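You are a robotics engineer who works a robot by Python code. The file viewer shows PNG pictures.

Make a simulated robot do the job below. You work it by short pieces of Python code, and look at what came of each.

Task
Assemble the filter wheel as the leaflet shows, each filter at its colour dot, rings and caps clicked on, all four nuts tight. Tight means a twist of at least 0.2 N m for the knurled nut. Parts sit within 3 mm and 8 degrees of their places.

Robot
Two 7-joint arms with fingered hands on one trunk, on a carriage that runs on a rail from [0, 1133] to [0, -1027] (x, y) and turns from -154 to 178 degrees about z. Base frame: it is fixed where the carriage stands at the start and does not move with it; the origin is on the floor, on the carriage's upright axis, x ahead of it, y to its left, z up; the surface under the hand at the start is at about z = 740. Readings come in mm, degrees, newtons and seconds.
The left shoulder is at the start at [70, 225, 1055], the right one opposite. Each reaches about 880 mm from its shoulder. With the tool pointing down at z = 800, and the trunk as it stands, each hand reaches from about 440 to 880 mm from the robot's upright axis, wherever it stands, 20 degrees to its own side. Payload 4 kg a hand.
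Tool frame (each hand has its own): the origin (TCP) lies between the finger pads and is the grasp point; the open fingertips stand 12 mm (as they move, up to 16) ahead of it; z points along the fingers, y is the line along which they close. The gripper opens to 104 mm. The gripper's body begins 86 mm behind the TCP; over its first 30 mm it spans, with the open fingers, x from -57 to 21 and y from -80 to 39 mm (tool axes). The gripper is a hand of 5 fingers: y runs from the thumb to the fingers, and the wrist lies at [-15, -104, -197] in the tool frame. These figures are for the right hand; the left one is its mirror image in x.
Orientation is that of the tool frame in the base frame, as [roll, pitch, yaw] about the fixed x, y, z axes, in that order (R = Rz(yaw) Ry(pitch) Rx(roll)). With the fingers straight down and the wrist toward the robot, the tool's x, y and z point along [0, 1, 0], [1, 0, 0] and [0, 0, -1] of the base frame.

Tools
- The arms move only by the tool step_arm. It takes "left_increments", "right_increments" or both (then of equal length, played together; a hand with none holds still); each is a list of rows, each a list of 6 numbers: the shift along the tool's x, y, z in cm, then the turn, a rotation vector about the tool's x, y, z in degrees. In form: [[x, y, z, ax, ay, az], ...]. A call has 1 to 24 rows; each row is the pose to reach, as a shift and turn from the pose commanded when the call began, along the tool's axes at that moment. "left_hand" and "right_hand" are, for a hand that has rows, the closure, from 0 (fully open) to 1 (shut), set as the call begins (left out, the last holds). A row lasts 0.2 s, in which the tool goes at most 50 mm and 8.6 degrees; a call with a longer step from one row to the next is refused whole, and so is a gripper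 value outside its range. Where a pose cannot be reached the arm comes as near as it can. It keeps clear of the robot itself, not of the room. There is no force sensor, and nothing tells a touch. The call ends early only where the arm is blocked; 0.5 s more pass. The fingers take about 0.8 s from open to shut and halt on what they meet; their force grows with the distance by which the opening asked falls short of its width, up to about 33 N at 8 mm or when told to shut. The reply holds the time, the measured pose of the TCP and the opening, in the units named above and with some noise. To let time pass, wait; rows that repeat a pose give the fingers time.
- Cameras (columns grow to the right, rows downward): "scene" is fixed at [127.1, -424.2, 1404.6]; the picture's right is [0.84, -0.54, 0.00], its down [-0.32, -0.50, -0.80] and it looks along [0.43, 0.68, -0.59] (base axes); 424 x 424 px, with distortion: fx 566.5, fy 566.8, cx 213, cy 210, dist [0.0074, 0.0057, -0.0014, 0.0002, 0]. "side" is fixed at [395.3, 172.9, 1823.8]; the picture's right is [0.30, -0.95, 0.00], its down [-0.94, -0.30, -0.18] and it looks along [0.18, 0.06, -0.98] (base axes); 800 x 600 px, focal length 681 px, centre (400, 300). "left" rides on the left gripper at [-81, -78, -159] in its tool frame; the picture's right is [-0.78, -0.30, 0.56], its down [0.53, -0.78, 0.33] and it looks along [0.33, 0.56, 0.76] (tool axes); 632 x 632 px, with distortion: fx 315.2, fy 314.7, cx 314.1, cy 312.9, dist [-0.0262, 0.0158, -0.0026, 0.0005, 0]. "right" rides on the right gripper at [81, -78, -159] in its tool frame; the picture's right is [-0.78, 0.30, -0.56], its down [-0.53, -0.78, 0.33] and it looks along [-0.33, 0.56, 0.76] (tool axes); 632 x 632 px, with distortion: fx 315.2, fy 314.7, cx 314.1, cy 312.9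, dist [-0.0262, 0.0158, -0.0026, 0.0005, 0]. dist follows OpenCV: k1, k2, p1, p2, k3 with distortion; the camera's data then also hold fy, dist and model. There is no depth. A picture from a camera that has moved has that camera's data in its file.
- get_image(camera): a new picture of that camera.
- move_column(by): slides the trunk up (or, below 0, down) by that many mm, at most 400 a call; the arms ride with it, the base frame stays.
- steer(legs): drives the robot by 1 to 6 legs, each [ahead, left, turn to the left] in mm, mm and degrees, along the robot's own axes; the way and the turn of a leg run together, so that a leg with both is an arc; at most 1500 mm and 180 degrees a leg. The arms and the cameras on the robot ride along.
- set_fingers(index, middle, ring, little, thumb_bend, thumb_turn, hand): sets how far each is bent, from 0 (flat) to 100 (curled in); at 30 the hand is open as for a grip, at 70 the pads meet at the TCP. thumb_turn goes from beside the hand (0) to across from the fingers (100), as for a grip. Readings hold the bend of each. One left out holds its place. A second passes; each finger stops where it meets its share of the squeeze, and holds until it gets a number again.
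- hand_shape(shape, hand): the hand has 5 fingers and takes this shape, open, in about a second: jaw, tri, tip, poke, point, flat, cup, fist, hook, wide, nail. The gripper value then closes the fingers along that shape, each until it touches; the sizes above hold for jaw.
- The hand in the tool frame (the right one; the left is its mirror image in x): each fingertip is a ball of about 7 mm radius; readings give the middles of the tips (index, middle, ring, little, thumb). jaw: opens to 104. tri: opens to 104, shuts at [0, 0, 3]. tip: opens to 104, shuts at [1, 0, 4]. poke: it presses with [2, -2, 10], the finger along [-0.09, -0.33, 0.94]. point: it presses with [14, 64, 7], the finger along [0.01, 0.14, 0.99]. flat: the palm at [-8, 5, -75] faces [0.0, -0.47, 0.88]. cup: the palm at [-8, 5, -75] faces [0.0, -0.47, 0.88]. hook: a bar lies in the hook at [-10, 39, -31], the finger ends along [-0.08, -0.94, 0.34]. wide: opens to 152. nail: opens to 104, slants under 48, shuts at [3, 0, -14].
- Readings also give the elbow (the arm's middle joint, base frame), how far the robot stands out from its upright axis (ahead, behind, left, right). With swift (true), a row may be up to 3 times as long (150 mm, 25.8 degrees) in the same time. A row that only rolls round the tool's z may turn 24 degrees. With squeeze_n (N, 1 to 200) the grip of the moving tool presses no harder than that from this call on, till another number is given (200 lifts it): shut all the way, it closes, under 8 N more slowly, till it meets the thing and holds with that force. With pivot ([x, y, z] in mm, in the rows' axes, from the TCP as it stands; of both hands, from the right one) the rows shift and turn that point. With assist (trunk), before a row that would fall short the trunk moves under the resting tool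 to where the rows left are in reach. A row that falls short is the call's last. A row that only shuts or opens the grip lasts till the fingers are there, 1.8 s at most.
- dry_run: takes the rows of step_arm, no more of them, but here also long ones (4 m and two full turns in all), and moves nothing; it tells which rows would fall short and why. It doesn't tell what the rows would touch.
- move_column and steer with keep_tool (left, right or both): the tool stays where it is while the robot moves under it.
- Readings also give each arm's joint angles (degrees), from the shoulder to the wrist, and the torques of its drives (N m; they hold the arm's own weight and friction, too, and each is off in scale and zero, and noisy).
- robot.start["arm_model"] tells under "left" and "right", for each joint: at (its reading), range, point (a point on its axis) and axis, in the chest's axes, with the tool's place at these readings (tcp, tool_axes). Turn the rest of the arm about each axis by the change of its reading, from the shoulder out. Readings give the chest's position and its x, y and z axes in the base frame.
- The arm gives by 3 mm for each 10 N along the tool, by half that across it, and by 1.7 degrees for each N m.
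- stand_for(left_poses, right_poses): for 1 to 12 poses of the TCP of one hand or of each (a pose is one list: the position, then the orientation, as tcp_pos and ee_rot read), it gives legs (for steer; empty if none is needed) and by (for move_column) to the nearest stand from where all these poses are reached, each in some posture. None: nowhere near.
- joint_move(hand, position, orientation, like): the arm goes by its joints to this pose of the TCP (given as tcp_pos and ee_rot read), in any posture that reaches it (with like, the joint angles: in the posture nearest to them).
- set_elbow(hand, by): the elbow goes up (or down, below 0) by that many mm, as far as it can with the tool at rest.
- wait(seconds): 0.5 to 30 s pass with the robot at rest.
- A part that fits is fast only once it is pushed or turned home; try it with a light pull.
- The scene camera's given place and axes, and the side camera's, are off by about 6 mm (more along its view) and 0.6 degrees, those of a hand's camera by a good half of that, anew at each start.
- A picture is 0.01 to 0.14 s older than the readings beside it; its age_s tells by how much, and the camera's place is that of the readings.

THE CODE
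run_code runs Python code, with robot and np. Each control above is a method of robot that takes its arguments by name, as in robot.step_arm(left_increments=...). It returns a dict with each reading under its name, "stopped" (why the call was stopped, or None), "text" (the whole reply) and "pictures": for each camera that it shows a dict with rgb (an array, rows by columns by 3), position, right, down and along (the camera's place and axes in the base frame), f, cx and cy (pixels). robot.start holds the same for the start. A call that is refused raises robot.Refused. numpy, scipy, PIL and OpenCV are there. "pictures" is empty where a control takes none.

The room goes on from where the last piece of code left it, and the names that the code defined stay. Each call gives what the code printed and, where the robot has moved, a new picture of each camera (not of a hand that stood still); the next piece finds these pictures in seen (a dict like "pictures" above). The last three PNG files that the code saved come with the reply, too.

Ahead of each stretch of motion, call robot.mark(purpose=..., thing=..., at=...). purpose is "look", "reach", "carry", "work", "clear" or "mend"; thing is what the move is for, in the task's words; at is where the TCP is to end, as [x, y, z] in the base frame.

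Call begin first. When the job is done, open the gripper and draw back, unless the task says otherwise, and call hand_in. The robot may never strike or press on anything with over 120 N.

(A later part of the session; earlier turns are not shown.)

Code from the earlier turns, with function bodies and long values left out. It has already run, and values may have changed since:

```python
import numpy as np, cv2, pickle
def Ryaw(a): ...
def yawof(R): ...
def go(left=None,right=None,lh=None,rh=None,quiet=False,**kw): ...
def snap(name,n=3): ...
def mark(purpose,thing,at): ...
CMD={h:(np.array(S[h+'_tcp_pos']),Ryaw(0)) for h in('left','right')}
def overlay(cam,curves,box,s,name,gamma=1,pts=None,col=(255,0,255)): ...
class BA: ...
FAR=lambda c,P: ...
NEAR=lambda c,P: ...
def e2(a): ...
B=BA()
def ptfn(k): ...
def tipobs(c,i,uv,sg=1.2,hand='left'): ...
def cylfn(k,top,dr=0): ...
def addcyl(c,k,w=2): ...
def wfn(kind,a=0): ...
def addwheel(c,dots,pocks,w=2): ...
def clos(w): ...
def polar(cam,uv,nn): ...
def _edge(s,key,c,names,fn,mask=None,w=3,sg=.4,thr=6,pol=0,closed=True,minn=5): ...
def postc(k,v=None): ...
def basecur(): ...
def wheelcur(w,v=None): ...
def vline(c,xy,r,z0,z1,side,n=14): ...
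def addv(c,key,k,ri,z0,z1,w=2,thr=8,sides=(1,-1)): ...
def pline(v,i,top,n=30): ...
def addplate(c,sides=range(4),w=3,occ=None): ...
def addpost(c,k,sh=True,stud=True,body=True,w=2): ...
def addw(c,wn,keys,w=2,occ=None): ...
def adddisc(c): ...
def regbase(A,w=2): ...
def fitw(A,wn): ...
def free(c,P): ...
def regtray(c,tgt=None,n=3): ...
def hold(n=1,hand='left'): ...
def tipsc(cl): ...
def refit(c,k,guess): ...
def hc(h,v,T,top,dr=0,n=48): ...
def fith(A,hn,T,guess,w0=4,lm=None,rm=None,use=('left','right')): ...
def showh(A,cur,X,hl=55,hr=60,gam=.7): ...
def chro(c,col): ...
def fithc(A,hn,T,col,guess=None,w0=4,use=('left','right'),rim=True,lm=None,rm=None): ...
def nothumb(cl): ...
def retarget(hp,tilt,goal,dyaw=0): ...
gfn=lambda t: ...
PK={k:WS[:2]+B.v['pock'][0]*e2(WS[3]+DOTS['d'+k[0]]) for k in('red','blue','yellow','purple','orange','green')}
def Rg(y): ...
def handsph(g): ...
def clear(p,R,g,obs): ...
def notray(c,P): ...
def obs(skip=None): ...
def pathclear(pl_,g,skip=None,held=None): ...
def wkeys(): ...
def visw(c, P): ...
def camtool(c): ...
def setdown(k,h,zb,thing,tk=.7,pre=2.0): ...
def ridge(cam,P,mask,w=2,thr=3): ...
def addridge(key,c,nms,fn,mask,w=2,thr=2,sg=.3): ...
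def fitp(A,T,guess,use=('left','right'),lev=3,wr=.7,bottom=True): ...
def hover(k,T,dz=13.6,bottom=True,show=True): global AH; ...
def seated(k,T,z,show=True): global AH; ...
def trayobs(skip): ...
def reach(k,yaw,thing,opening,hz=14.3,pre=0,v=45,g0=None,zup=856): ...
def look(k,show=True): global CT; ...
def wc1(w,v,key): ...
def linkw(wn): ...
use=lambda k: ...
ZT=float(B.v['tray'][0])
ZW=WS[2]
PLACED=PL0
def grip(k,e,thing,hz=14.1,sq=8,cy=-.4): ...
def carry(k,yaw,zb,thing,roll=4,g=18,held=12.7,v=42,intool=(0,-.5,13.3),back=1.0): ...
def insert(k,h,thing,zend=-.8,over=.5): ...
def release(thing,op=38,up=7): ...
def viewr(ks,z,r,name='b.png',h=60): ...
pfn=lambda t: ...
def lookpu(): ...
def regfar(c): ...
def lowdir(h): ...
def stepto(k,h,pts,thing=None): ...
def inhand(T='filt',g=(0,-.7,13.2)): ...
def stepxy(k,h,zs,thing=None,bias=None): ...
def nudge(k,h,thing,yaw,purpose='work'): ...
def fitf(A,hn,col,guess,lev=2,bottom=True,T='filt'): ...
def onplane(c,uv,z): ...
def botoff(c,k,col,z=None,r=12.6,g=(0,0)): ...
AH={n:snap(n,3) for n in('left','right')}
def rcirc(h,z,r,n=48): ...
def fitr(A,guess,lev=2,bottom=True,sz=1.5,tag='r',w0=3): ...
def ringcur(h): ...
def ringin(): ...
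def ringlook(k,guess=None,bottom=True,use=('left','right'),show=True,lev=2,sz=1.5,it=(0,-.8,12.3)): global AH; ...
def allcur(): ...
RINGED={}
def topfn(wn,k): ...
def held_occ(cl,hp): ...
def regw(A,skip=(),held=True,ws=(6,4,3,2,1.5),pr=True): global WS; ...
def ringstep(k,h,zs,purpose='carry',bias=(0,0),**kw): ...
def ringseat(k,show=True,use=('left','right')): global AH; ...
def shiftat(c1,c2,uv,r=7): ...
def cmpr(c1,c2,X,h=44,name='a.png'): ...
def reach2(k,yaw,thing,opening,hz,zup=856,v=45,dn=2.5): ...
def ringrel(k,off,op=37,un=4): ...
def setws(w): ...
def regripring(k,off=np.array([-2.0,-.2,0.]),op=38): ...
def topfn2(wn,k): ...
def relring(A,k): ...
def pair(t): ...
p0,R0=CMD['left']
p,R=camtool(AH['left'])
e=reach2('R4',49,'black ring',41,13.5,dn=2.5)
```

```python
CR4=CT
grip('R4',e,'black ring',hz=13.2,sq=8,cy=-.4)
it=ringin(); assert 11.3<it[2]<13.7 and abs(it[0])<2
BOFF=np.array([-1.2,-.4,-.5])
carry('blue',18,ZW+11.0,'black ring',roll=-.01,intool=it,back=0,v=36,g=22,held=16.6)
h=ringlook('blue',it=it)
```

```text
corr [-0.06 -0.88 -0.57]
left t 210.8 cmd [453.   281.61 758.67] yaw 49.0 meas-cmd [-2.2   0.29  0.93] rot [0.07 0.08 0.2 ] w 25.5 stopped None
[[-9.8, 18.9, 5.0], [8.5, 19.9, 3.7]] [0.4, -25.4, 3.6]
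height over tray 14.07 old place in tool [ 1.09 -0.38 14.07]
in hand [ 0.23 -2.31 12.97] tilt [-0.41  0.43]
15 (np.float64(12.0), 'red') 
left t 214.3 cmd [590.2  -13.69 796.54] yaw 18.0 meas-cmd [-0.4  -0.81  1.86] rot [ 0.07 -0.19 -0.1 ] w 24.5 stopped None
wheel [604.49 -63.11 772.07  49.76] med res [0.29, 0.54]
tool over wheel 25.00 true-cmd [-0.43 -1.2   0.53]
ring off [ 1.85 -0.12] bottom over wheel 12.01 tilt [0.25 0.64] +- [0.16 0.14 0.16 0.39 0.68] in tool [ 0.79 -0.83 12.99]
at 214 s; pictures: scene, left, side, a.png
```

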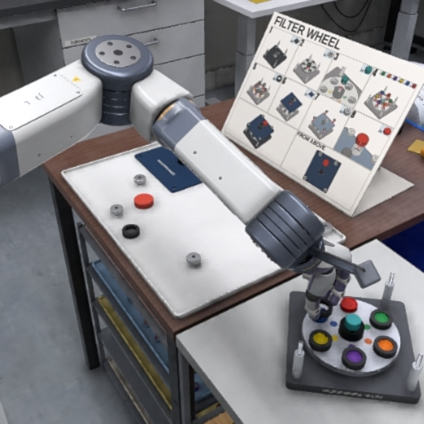

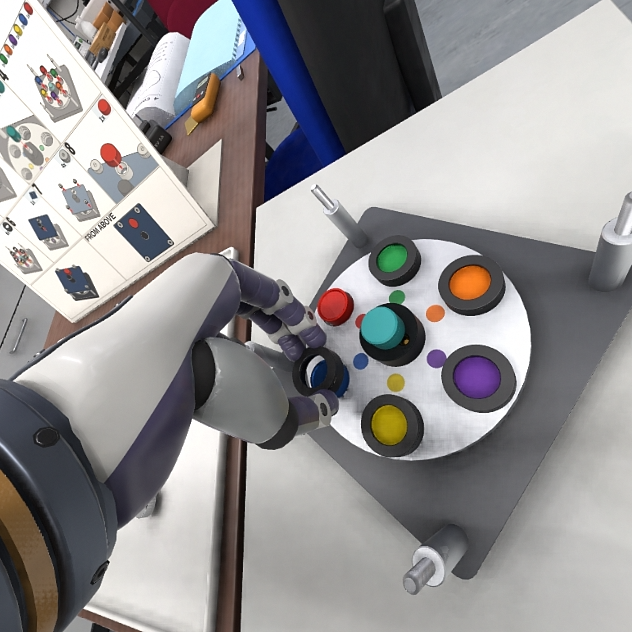

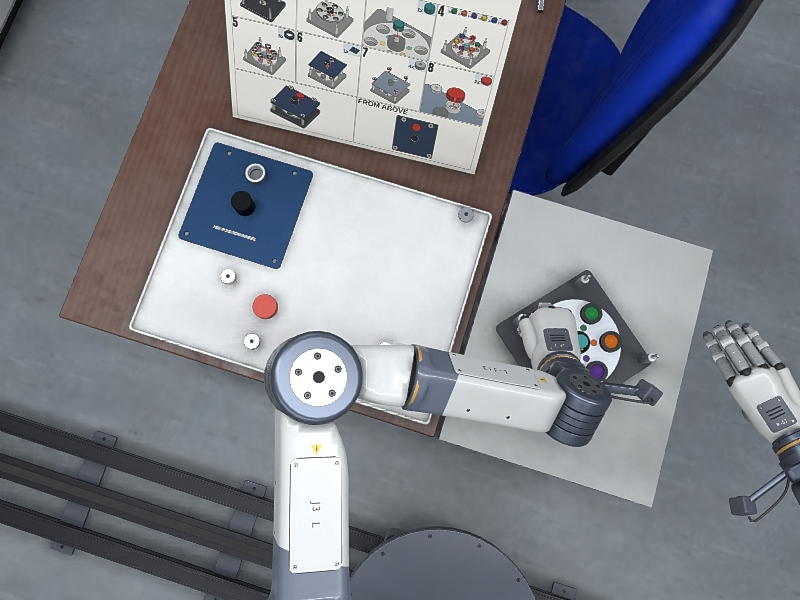

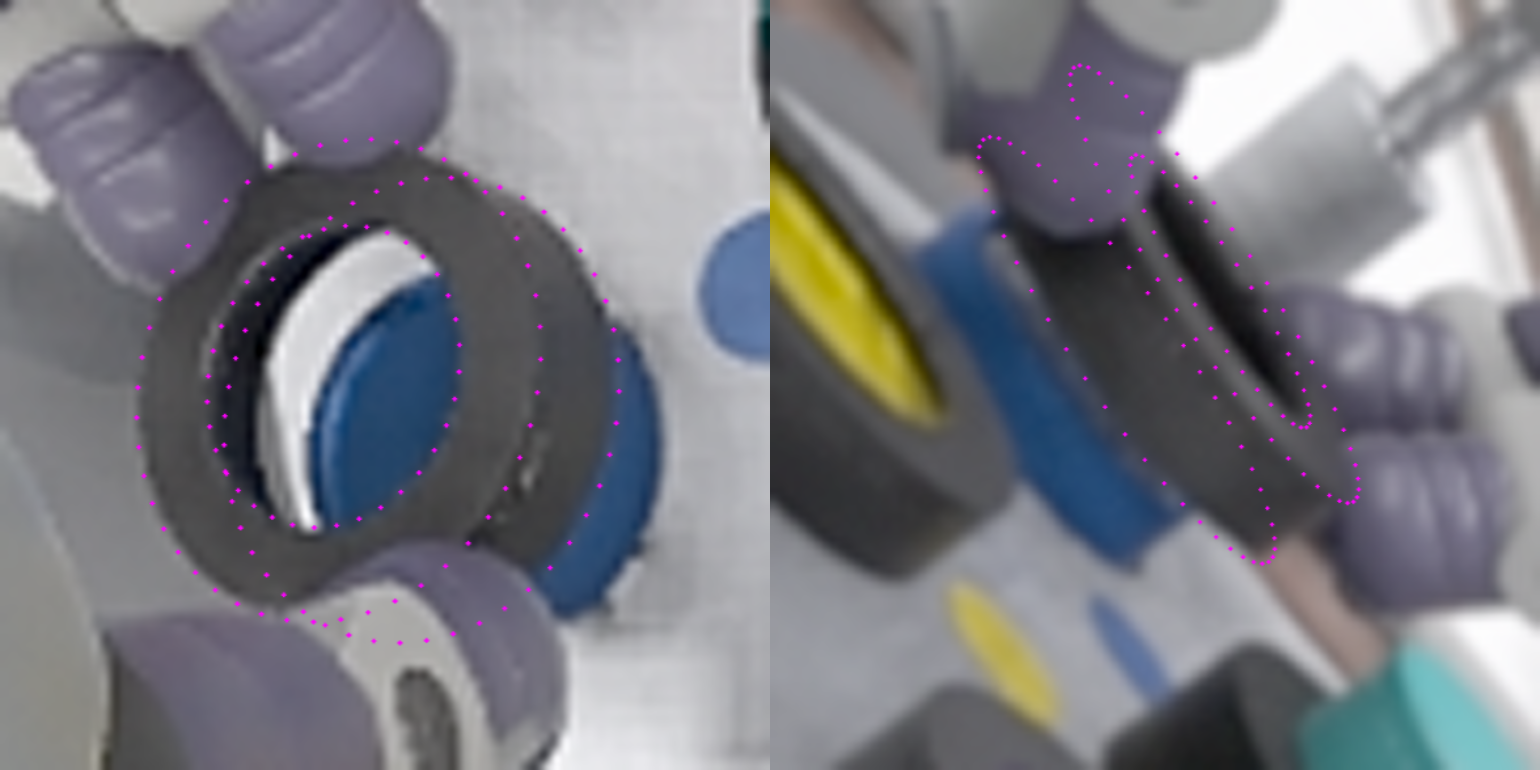

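```python
ringstep('blue',h,[10.3,8.6,6,3,0,-3.5],purpose='work',bias=(.1,-.3))
RINGED['blue']=1; PLACED['blue']=(16.6,783.3)
h=ringseat('blue'); relring(AH,'blue'); print(camtool(AH['left'])[0]-CMD['left'][0])
```

```text
left t 215.8 cmd [588.45 -13.87 781.04] yaw 18.0 meas-cmd [-0.75 -0.23  2.56] rot [ 0.07 -0.5  -0.1 ] w 25.2 stopped None
wheel [604.51 -63.06 772.08  49.8 ] med res [0.27, 0.54]
tool over wheel 11.92 true-cmd [-0.17 -0.97  2.95]
ring off [-0.15 -0.36] bottom over wheel 1.13 tilt [0.3 0.2] +- [0.15 0.15 0.18 0.38 0.67] in tool [ 0.74 -1.42 10.77]
wheel [604.46 -63.06 772.12  49.76  -0.18  -0.  ] med res [0.22, 0.55]
   t 215.8 pocket z -0.11 ring rel [-0.2  -0.43  1.31] tilt [0.2  0.21] tool-ring 10.69
[-0.2  -0.96  2.93]
at 216 s; pictures: scene, left, side, a.png
```

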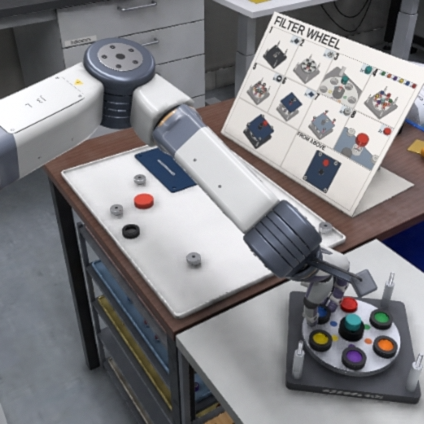

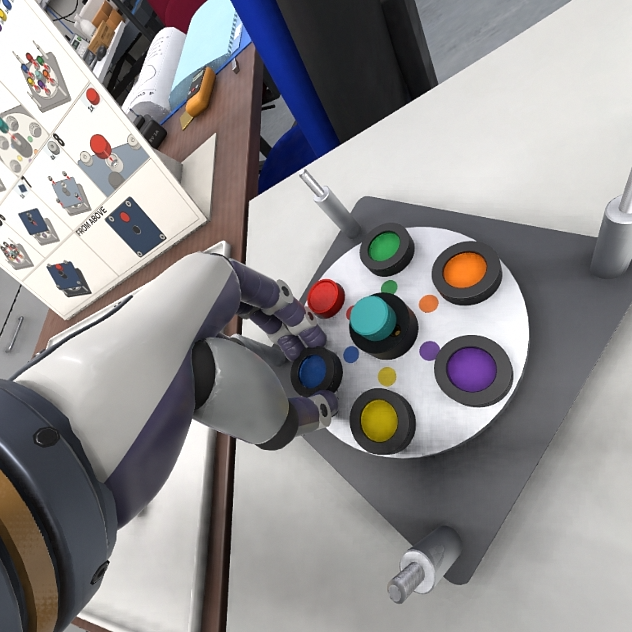

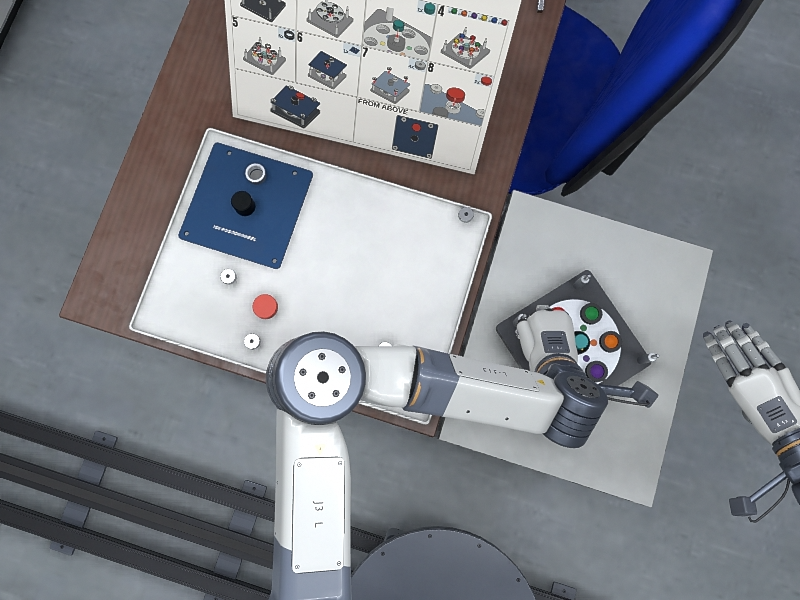

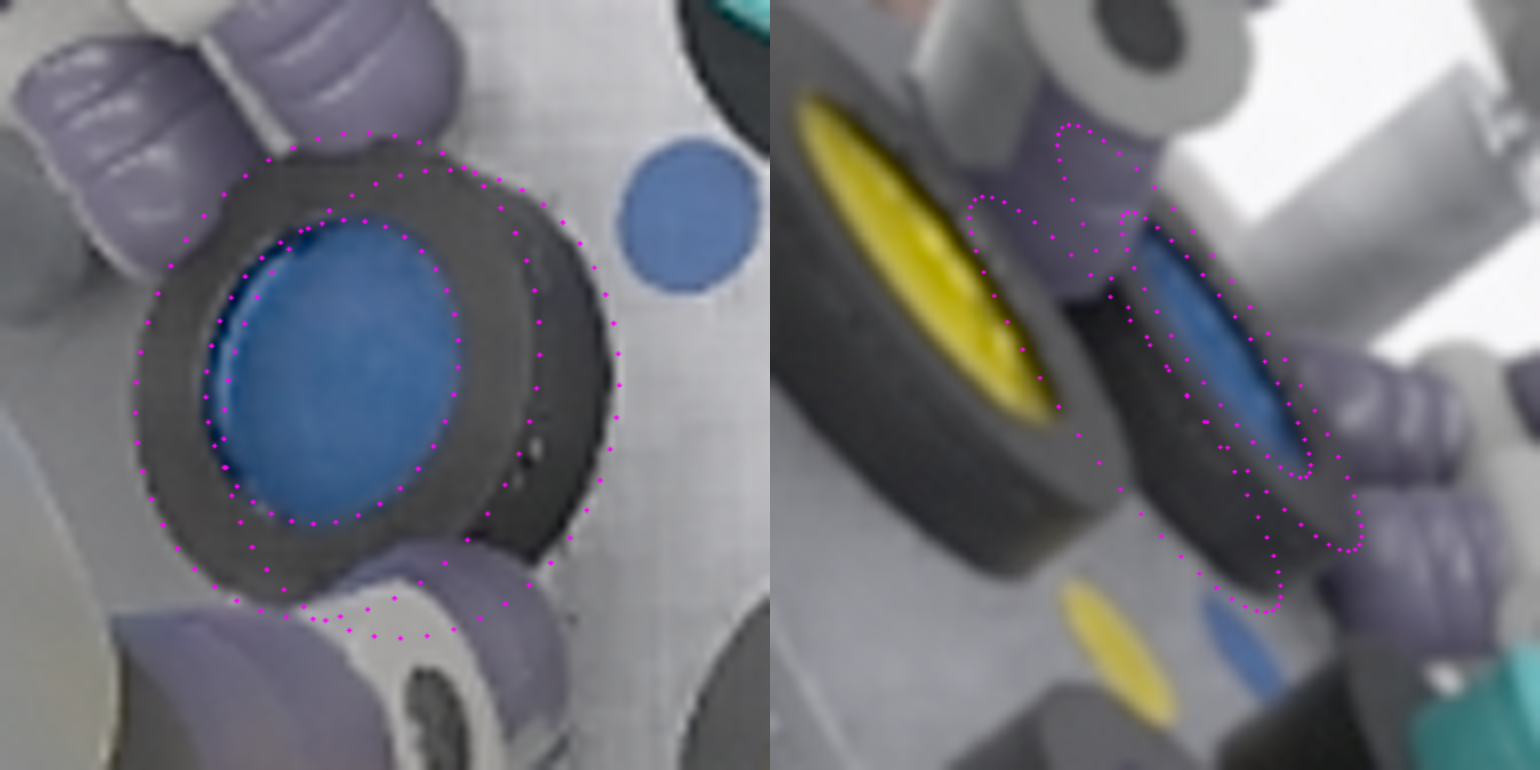

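```python
p0,R0=CMD['left']; mark('work','black ring',p0+[0,0,7]); go([(p0+[0,0,3.5],R0),(p0+[0,0,7],R0)])
h=ringseat('blue'); relring(AH,'blue'); print(camtool(AH['left'])[0]-CMD['left'][0])
```

```text
left t 217.3 cmd [588.45 -13.87 788.04] yaw 18.0 meas-cmd [ 0.75 -0.23 -0.54] rot [ 0.17 -0.16 -0.1 ] w 24.8 stopped None
wheel [604.54 -62.81 772.07  49.03] med res [0.37, 0.71]
tool over wheel 14.77 true-cmd [ 0.1  -0.47 -1.19]
ring off [-0.28 -0.36] bottom over wheel 1.98 tilt [0.81 0.12] +- [0.16 0.15 0.18 0.4  0.71] in tool [ 0.68 -1.14 12.78]
wheel [604.64 -62.99 772.38  49.23   0.97   0.4 ] med res [0.29, 0.52]
   t 217.3 pocket z 1.25 ring rel [-0.12 -0.23  1.06] tilt [1.24 0.36] tool-ring 12.77
[ 0.23 -0.67 -0.88]
at 217 s; pictures: scene, left, side, a.png
```

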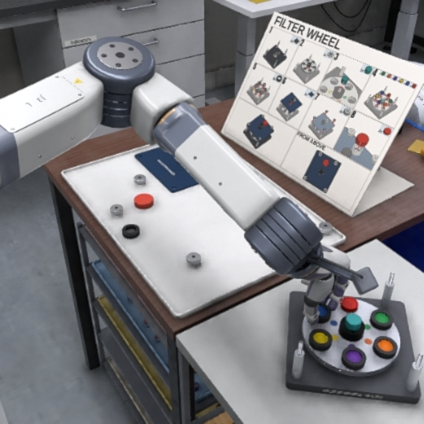

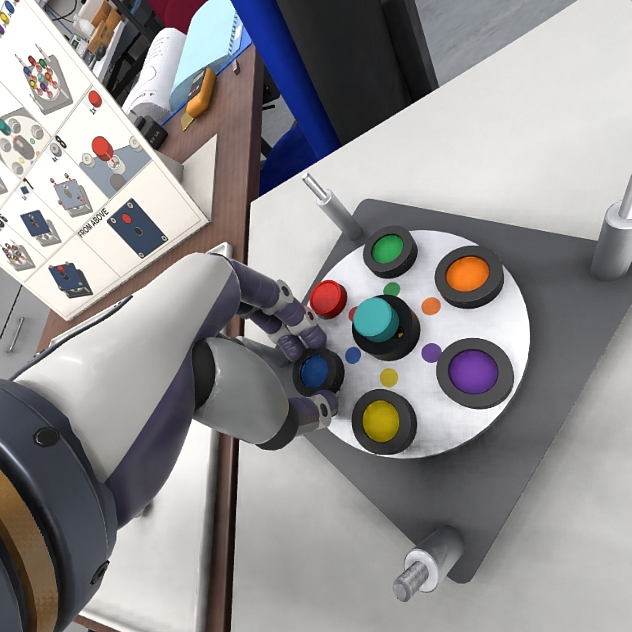

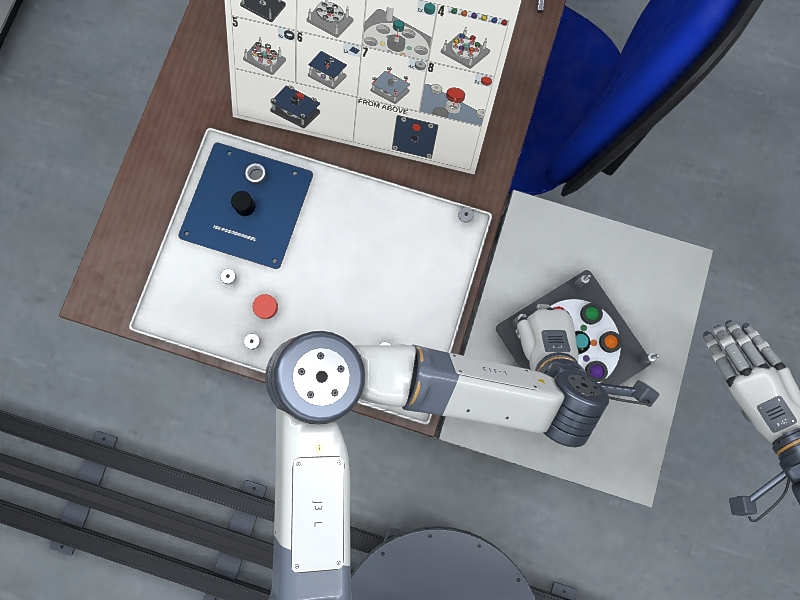

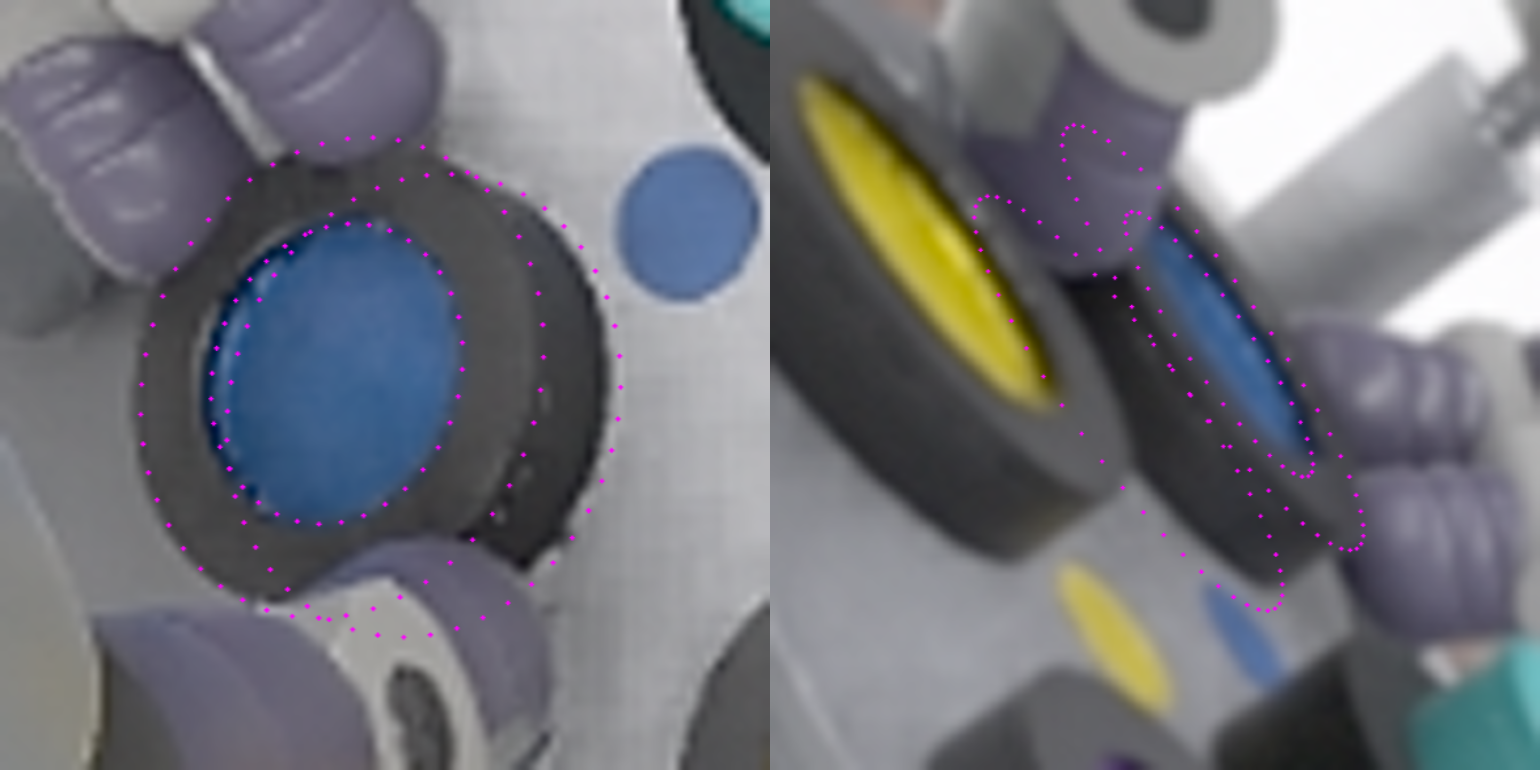

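```python
setws([604.5,-63.05,772.08,49.4])
p,R=camtool(AH['left']); print(clear(p-[0,0,2],R,28.5,obs('blue')))
e=reach2('R3',49,'black ring',41,13.0,dn=2.5)
Ar={'right':snap('right')}; regw(Ar); c=B.setc(Ar['right']); overlay(c,allcur()[8:14],(40,0,290,245),4,'b.png',.7);
```

```text
(np.float64(2.7), 'red')
tray clearance (np.float64(6.3), 'rim')
15 
left t 220.7 cmd [453.19 350.46 758.73] yaw 49.0 meas-cmd [-1.09  0.24 -0.53] rot [-0.2  -0.23 -0.1 ] w 40.7 stopped None
true-cmd [-1.26  0.33 -1.62] part in tool [ 0.17 -1.15 12.58] [[-9.1, 27.9, 4.1], [8.0, 27.8, 4.1]] [0.2, -29.7, 2.9]
wheel [604.36 -62.93 772.07  50.19] med res [0.52]
at 221 s; pictures: scene, left, side, a.png, b.png
```

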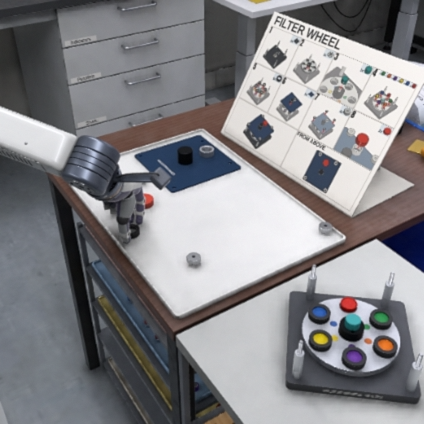

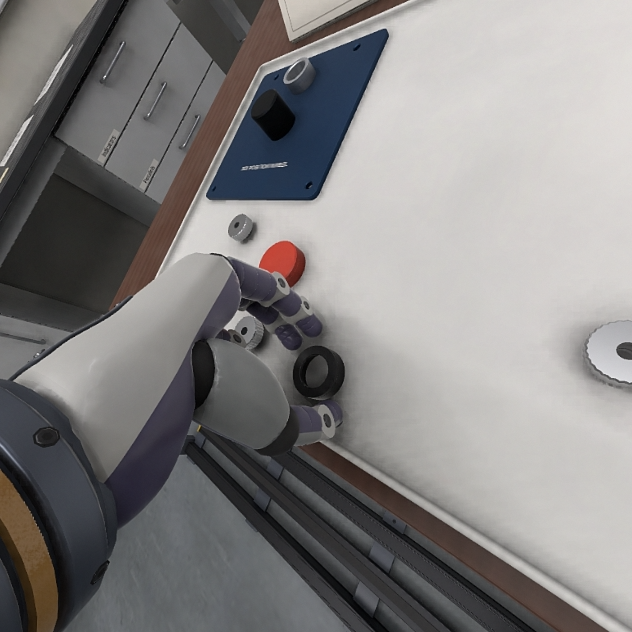

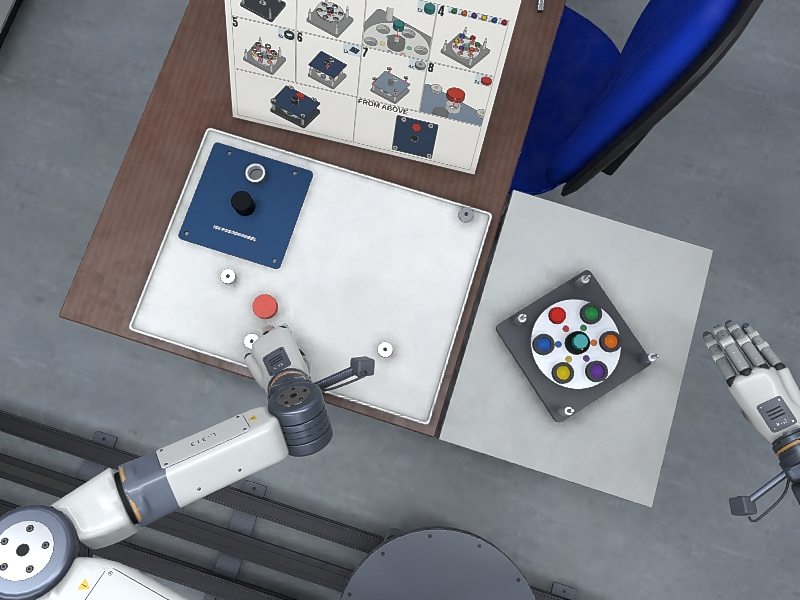

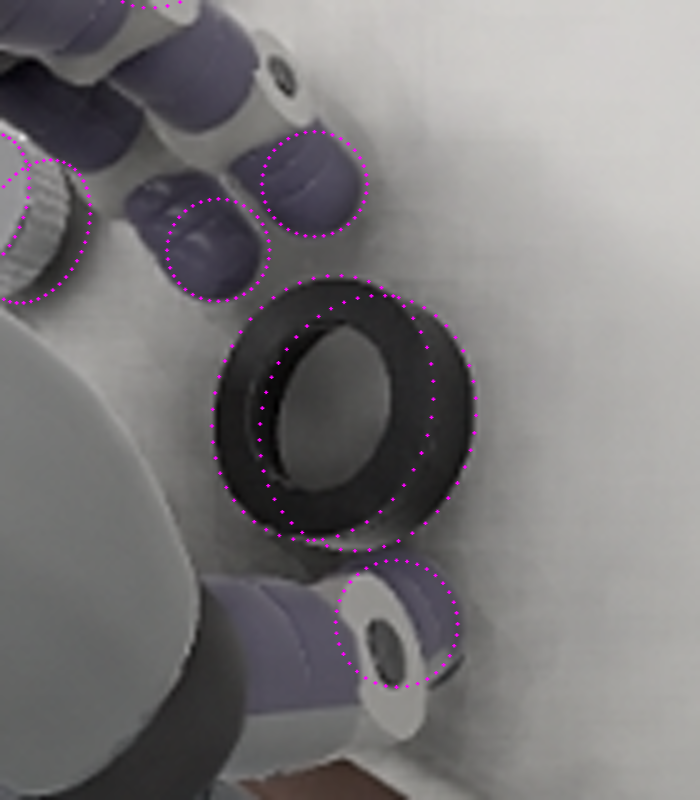

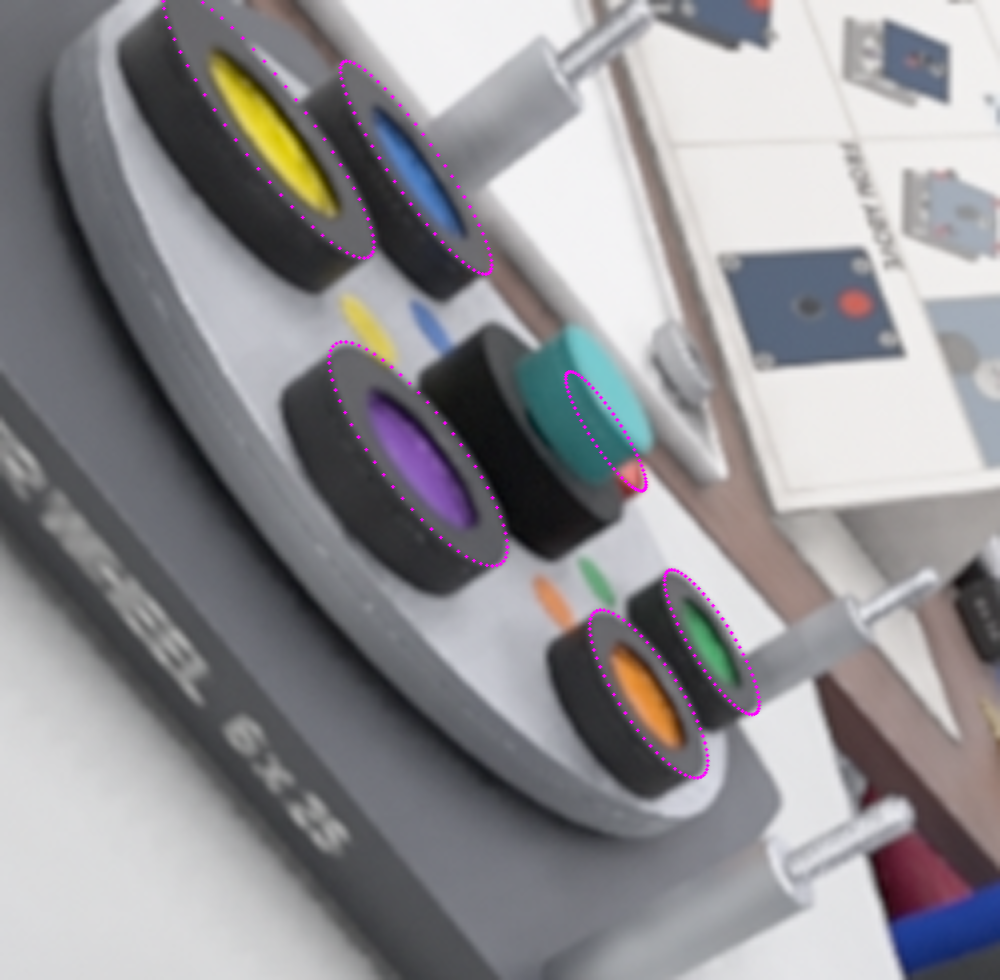

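```python
CR3=CT
print([(y,clear(np.r_[PK['red'],ZW+12],Ryaw(y),25.5,obs('red'))) for y in range(0,25,4)])
grip('R3',e,'black ring',hz=13.0,sq=8,cy=-.4)
it=ringin(); assert 11.3<it[2]<13.7 and abs(it[0])<2
BOFF=np.array([-.3,-.5,-.3])
carry('red',14,ZW+11.0,'black ring',roll=-.01,intool=it+[.3,.7,0],back=0,v=37,g=22,held=16.6)
h=ringlook('red',it=it)
```

```text
[(0, (np.float64(-0.8), 'blue')), (4, (np.float64(-0.0), 'blue')), (8, (np.float64(1.1), 'blue')), (12, (np.float64(2.3), 'blue')), (16, (np.float64(3.8), 'blue')), (20, (np.float64(2.7), 'hub')), (24, (np.float64(0.9), 'hub'))]
corr [-0.62 -0.46  0.42]
left t 222.3 cmd [452.57 350.   759.15] yaw 49.0 meas-cmd [-0.67 -2.1   0.15] rot [-0.21 -0.09 -0.1 ] w 24.9 stopped None
[[-8.6, 17.1, 3.3], [8.5, 19.0, 3.0]] [0.0, -23.1, 3.6]
height over tray 13.60 old place in tool [ 0.31 -0.12 13.6 ]
in hand [ 0.82 -1.52 12.57] tilt [ 0.51 -0.35]
17 (np.float64(9.9), 'hub') 
left t 226.1 cmd [638.96 -23.43 795.95] yaw 14.0 meas-cmd [-1.46 -0.87  0.75] rot [ 0.06 -0.19  0.  ] w 24.9 stopped None
wheel [604.45 -63.05 772.08  50.15] med res [0.28, 0.55]
tool over wheel 23.67 true-cmd [-1.1  -0.43 -0.2 ]
ring off [-1.38 -0.49] bottom over wheel 11.19 tilt [ 0.91 -0.41] +- [0.22 0.25 0.32 0.5  0.81] in tool [ 0.54 -1.5  12.47]
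at 226 s; pictures: scene, left, side, a.png
```

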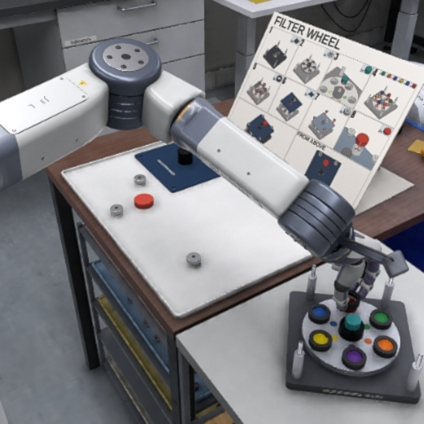

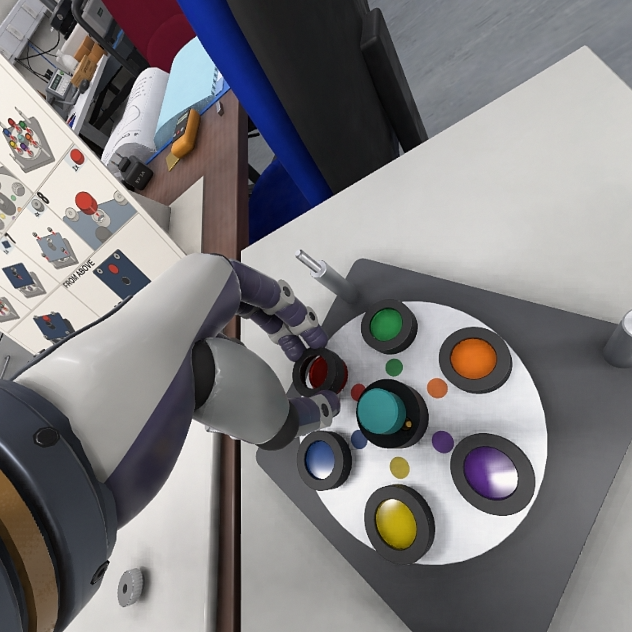

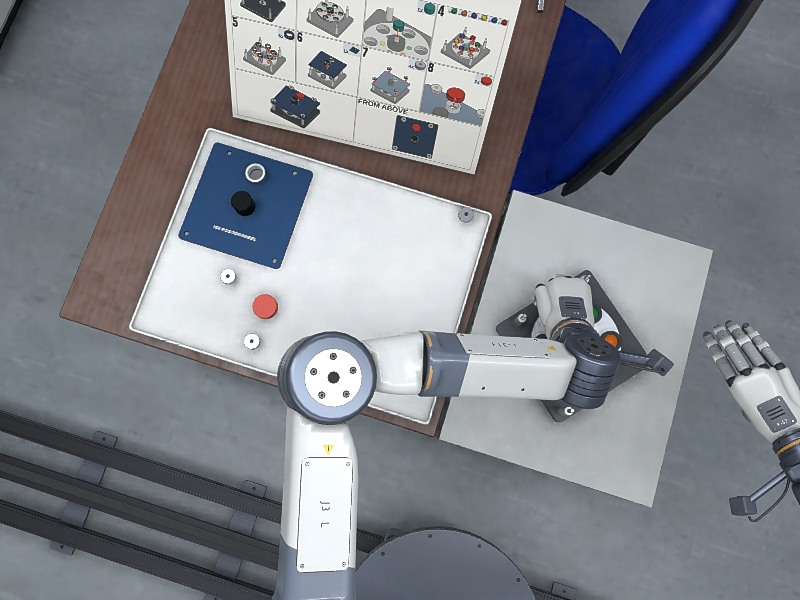

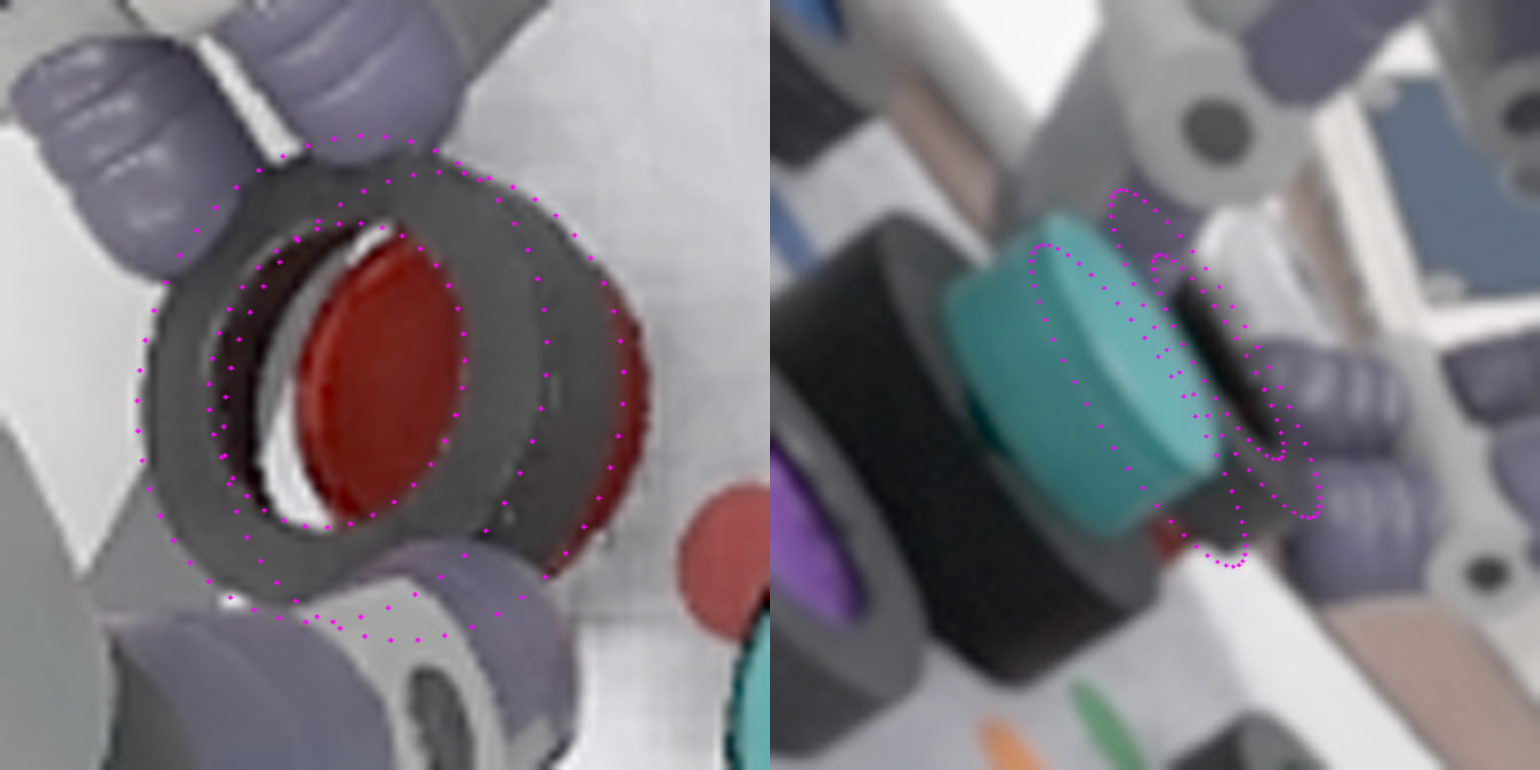

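```python
ringstep('red',h,[9.8,8.4,6,3,0,-3.5],purpose='work',bias=(0,-.2))
RINGED['red']=1; PLACED['red']=(16.6,783.3)
h=ringseat('red'); relring(AH,'red'); print(camtool(AH['left'])[0]-CMD['left'][0])
```

```text
left t 227.7 cmd [640.33 -23.15 781.26] yaw 14.0 meas-cmd [-1.53 -0.65  3.64] rot [-0.18 -0.46  0.  ] w 24.7 stopped None
wheel [604.44 -63.09 772.08  50.13] med res [0.29, 0.54]
tool over wheel 12.00 true-cmd [-0.95 -0.42  2.82]
ring off [0.31 0.37] bottom over wheel 0.27 tilt [ 1.02 -0.78] +- [0.25 0.38 0.55 0.56 0.78] in tool [ 1.01 -1.27 11.71]
wheel [604.44 -63.1  772.12  50.13  -0.02   0.03] med res [0.29, 0.55]
   t 227.7 pocket z 0.02 ring rel [0.29 0.35 0.31] tilt [ 1.   -0.76] tool-ring 11.70
[-0.94 -0.42  2.84]
at 228 s; pictures: scene, left, side, a.png
```

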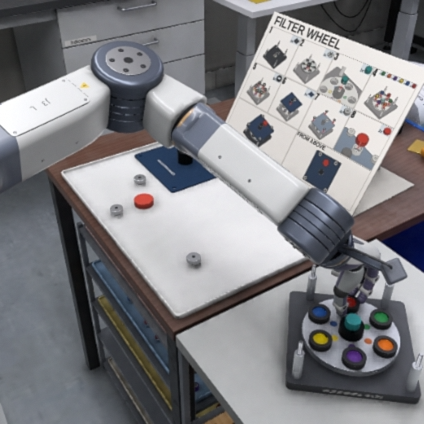

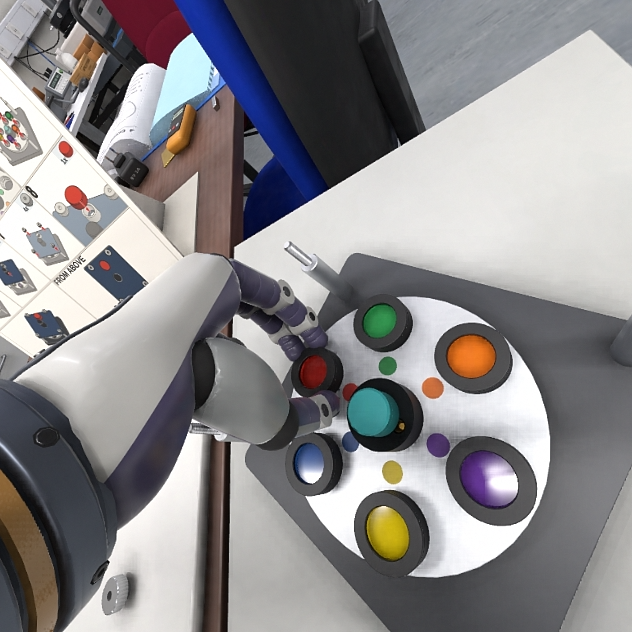

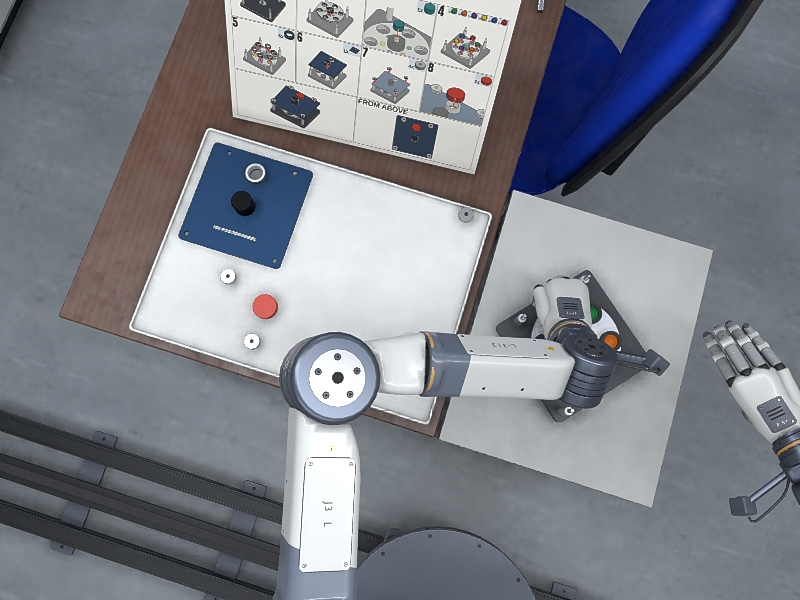

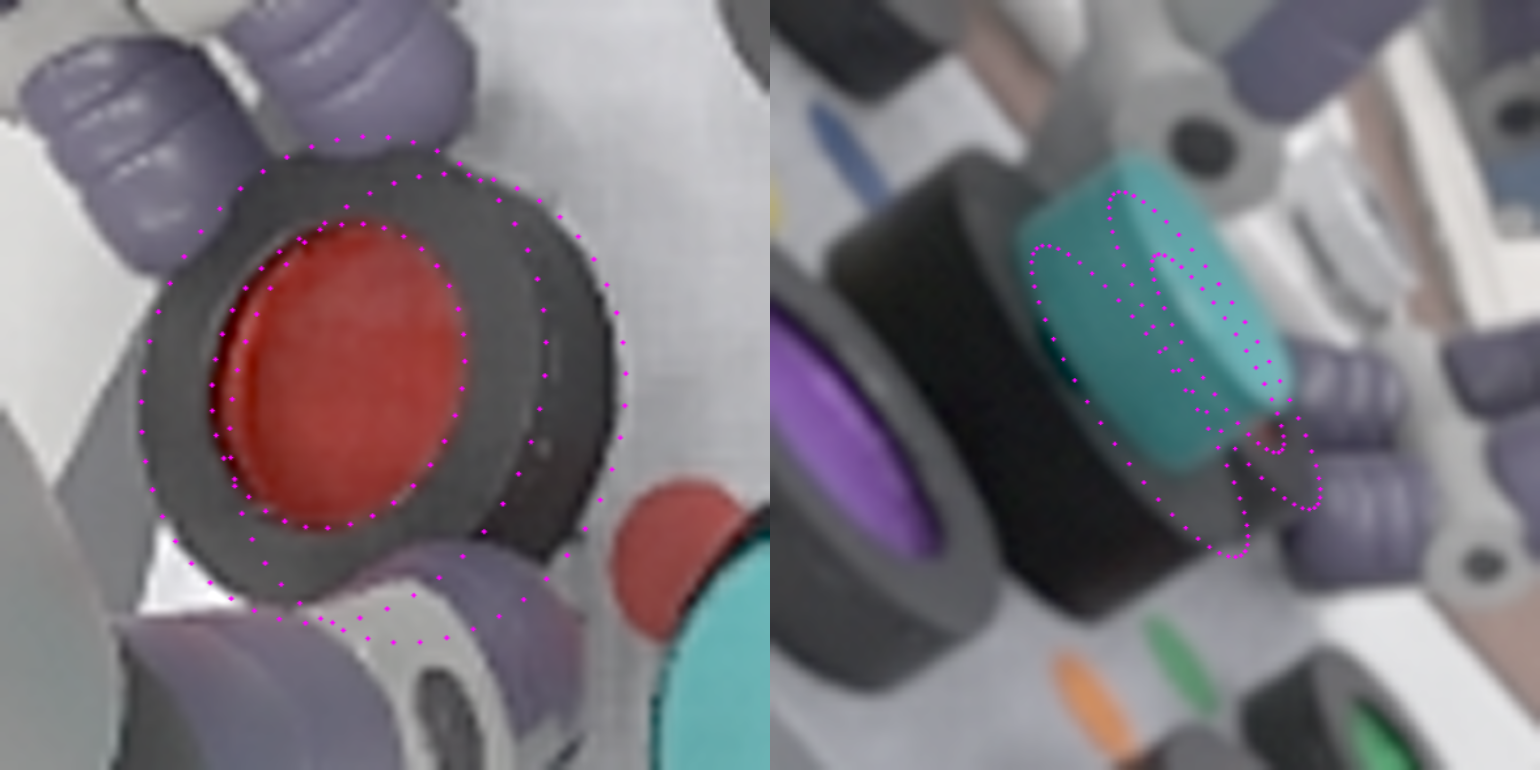

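```python
p0,R0=CMD['left']; mark('work','black ring',p0+[0,0,7.5]); go([(p0+[0,0,3.5],R0),(p0+[0,0,7.5],R0)])
h=ringseat('red'); relring(AH,'red'); print(camtool(AH['left'])[0]-CMD['left'][0])
```

```text
left t 228.6 cmd [640.33 -23.15 788.76] yaw 14.0 meas-cmd [-1.63 -0.75  0.54] rot [-0.04 -0.22 -0.1 ] w 23.5 stopped None
wheel [604.67 -63.   772.09  50.47] med res [0.48, 0.71]
tool over wheel 15.99 true-cmd [-1.3  -0.14 -0.69]
ring off [0.25 0.12] bottom over wheel 1.83 tilt [ 0.92 -1.3 ] +- [0.23 0.32 0.48 0.54 0.75] in tool [ 0.74 -0.93 14.16]
wheel [604.59 -63.18 772.59  50.41   1.34  -1.03] med res [0.28, 0.55]
   t 228.6 pocket z 2.04 ring rel [0.23 0.13 0.37] tilt [ 1.31 -1.65] tool-ring 14.02
[-1.42 -0.39 -0.24]
at 229 s; pictures: scene, left, side, a.png
```

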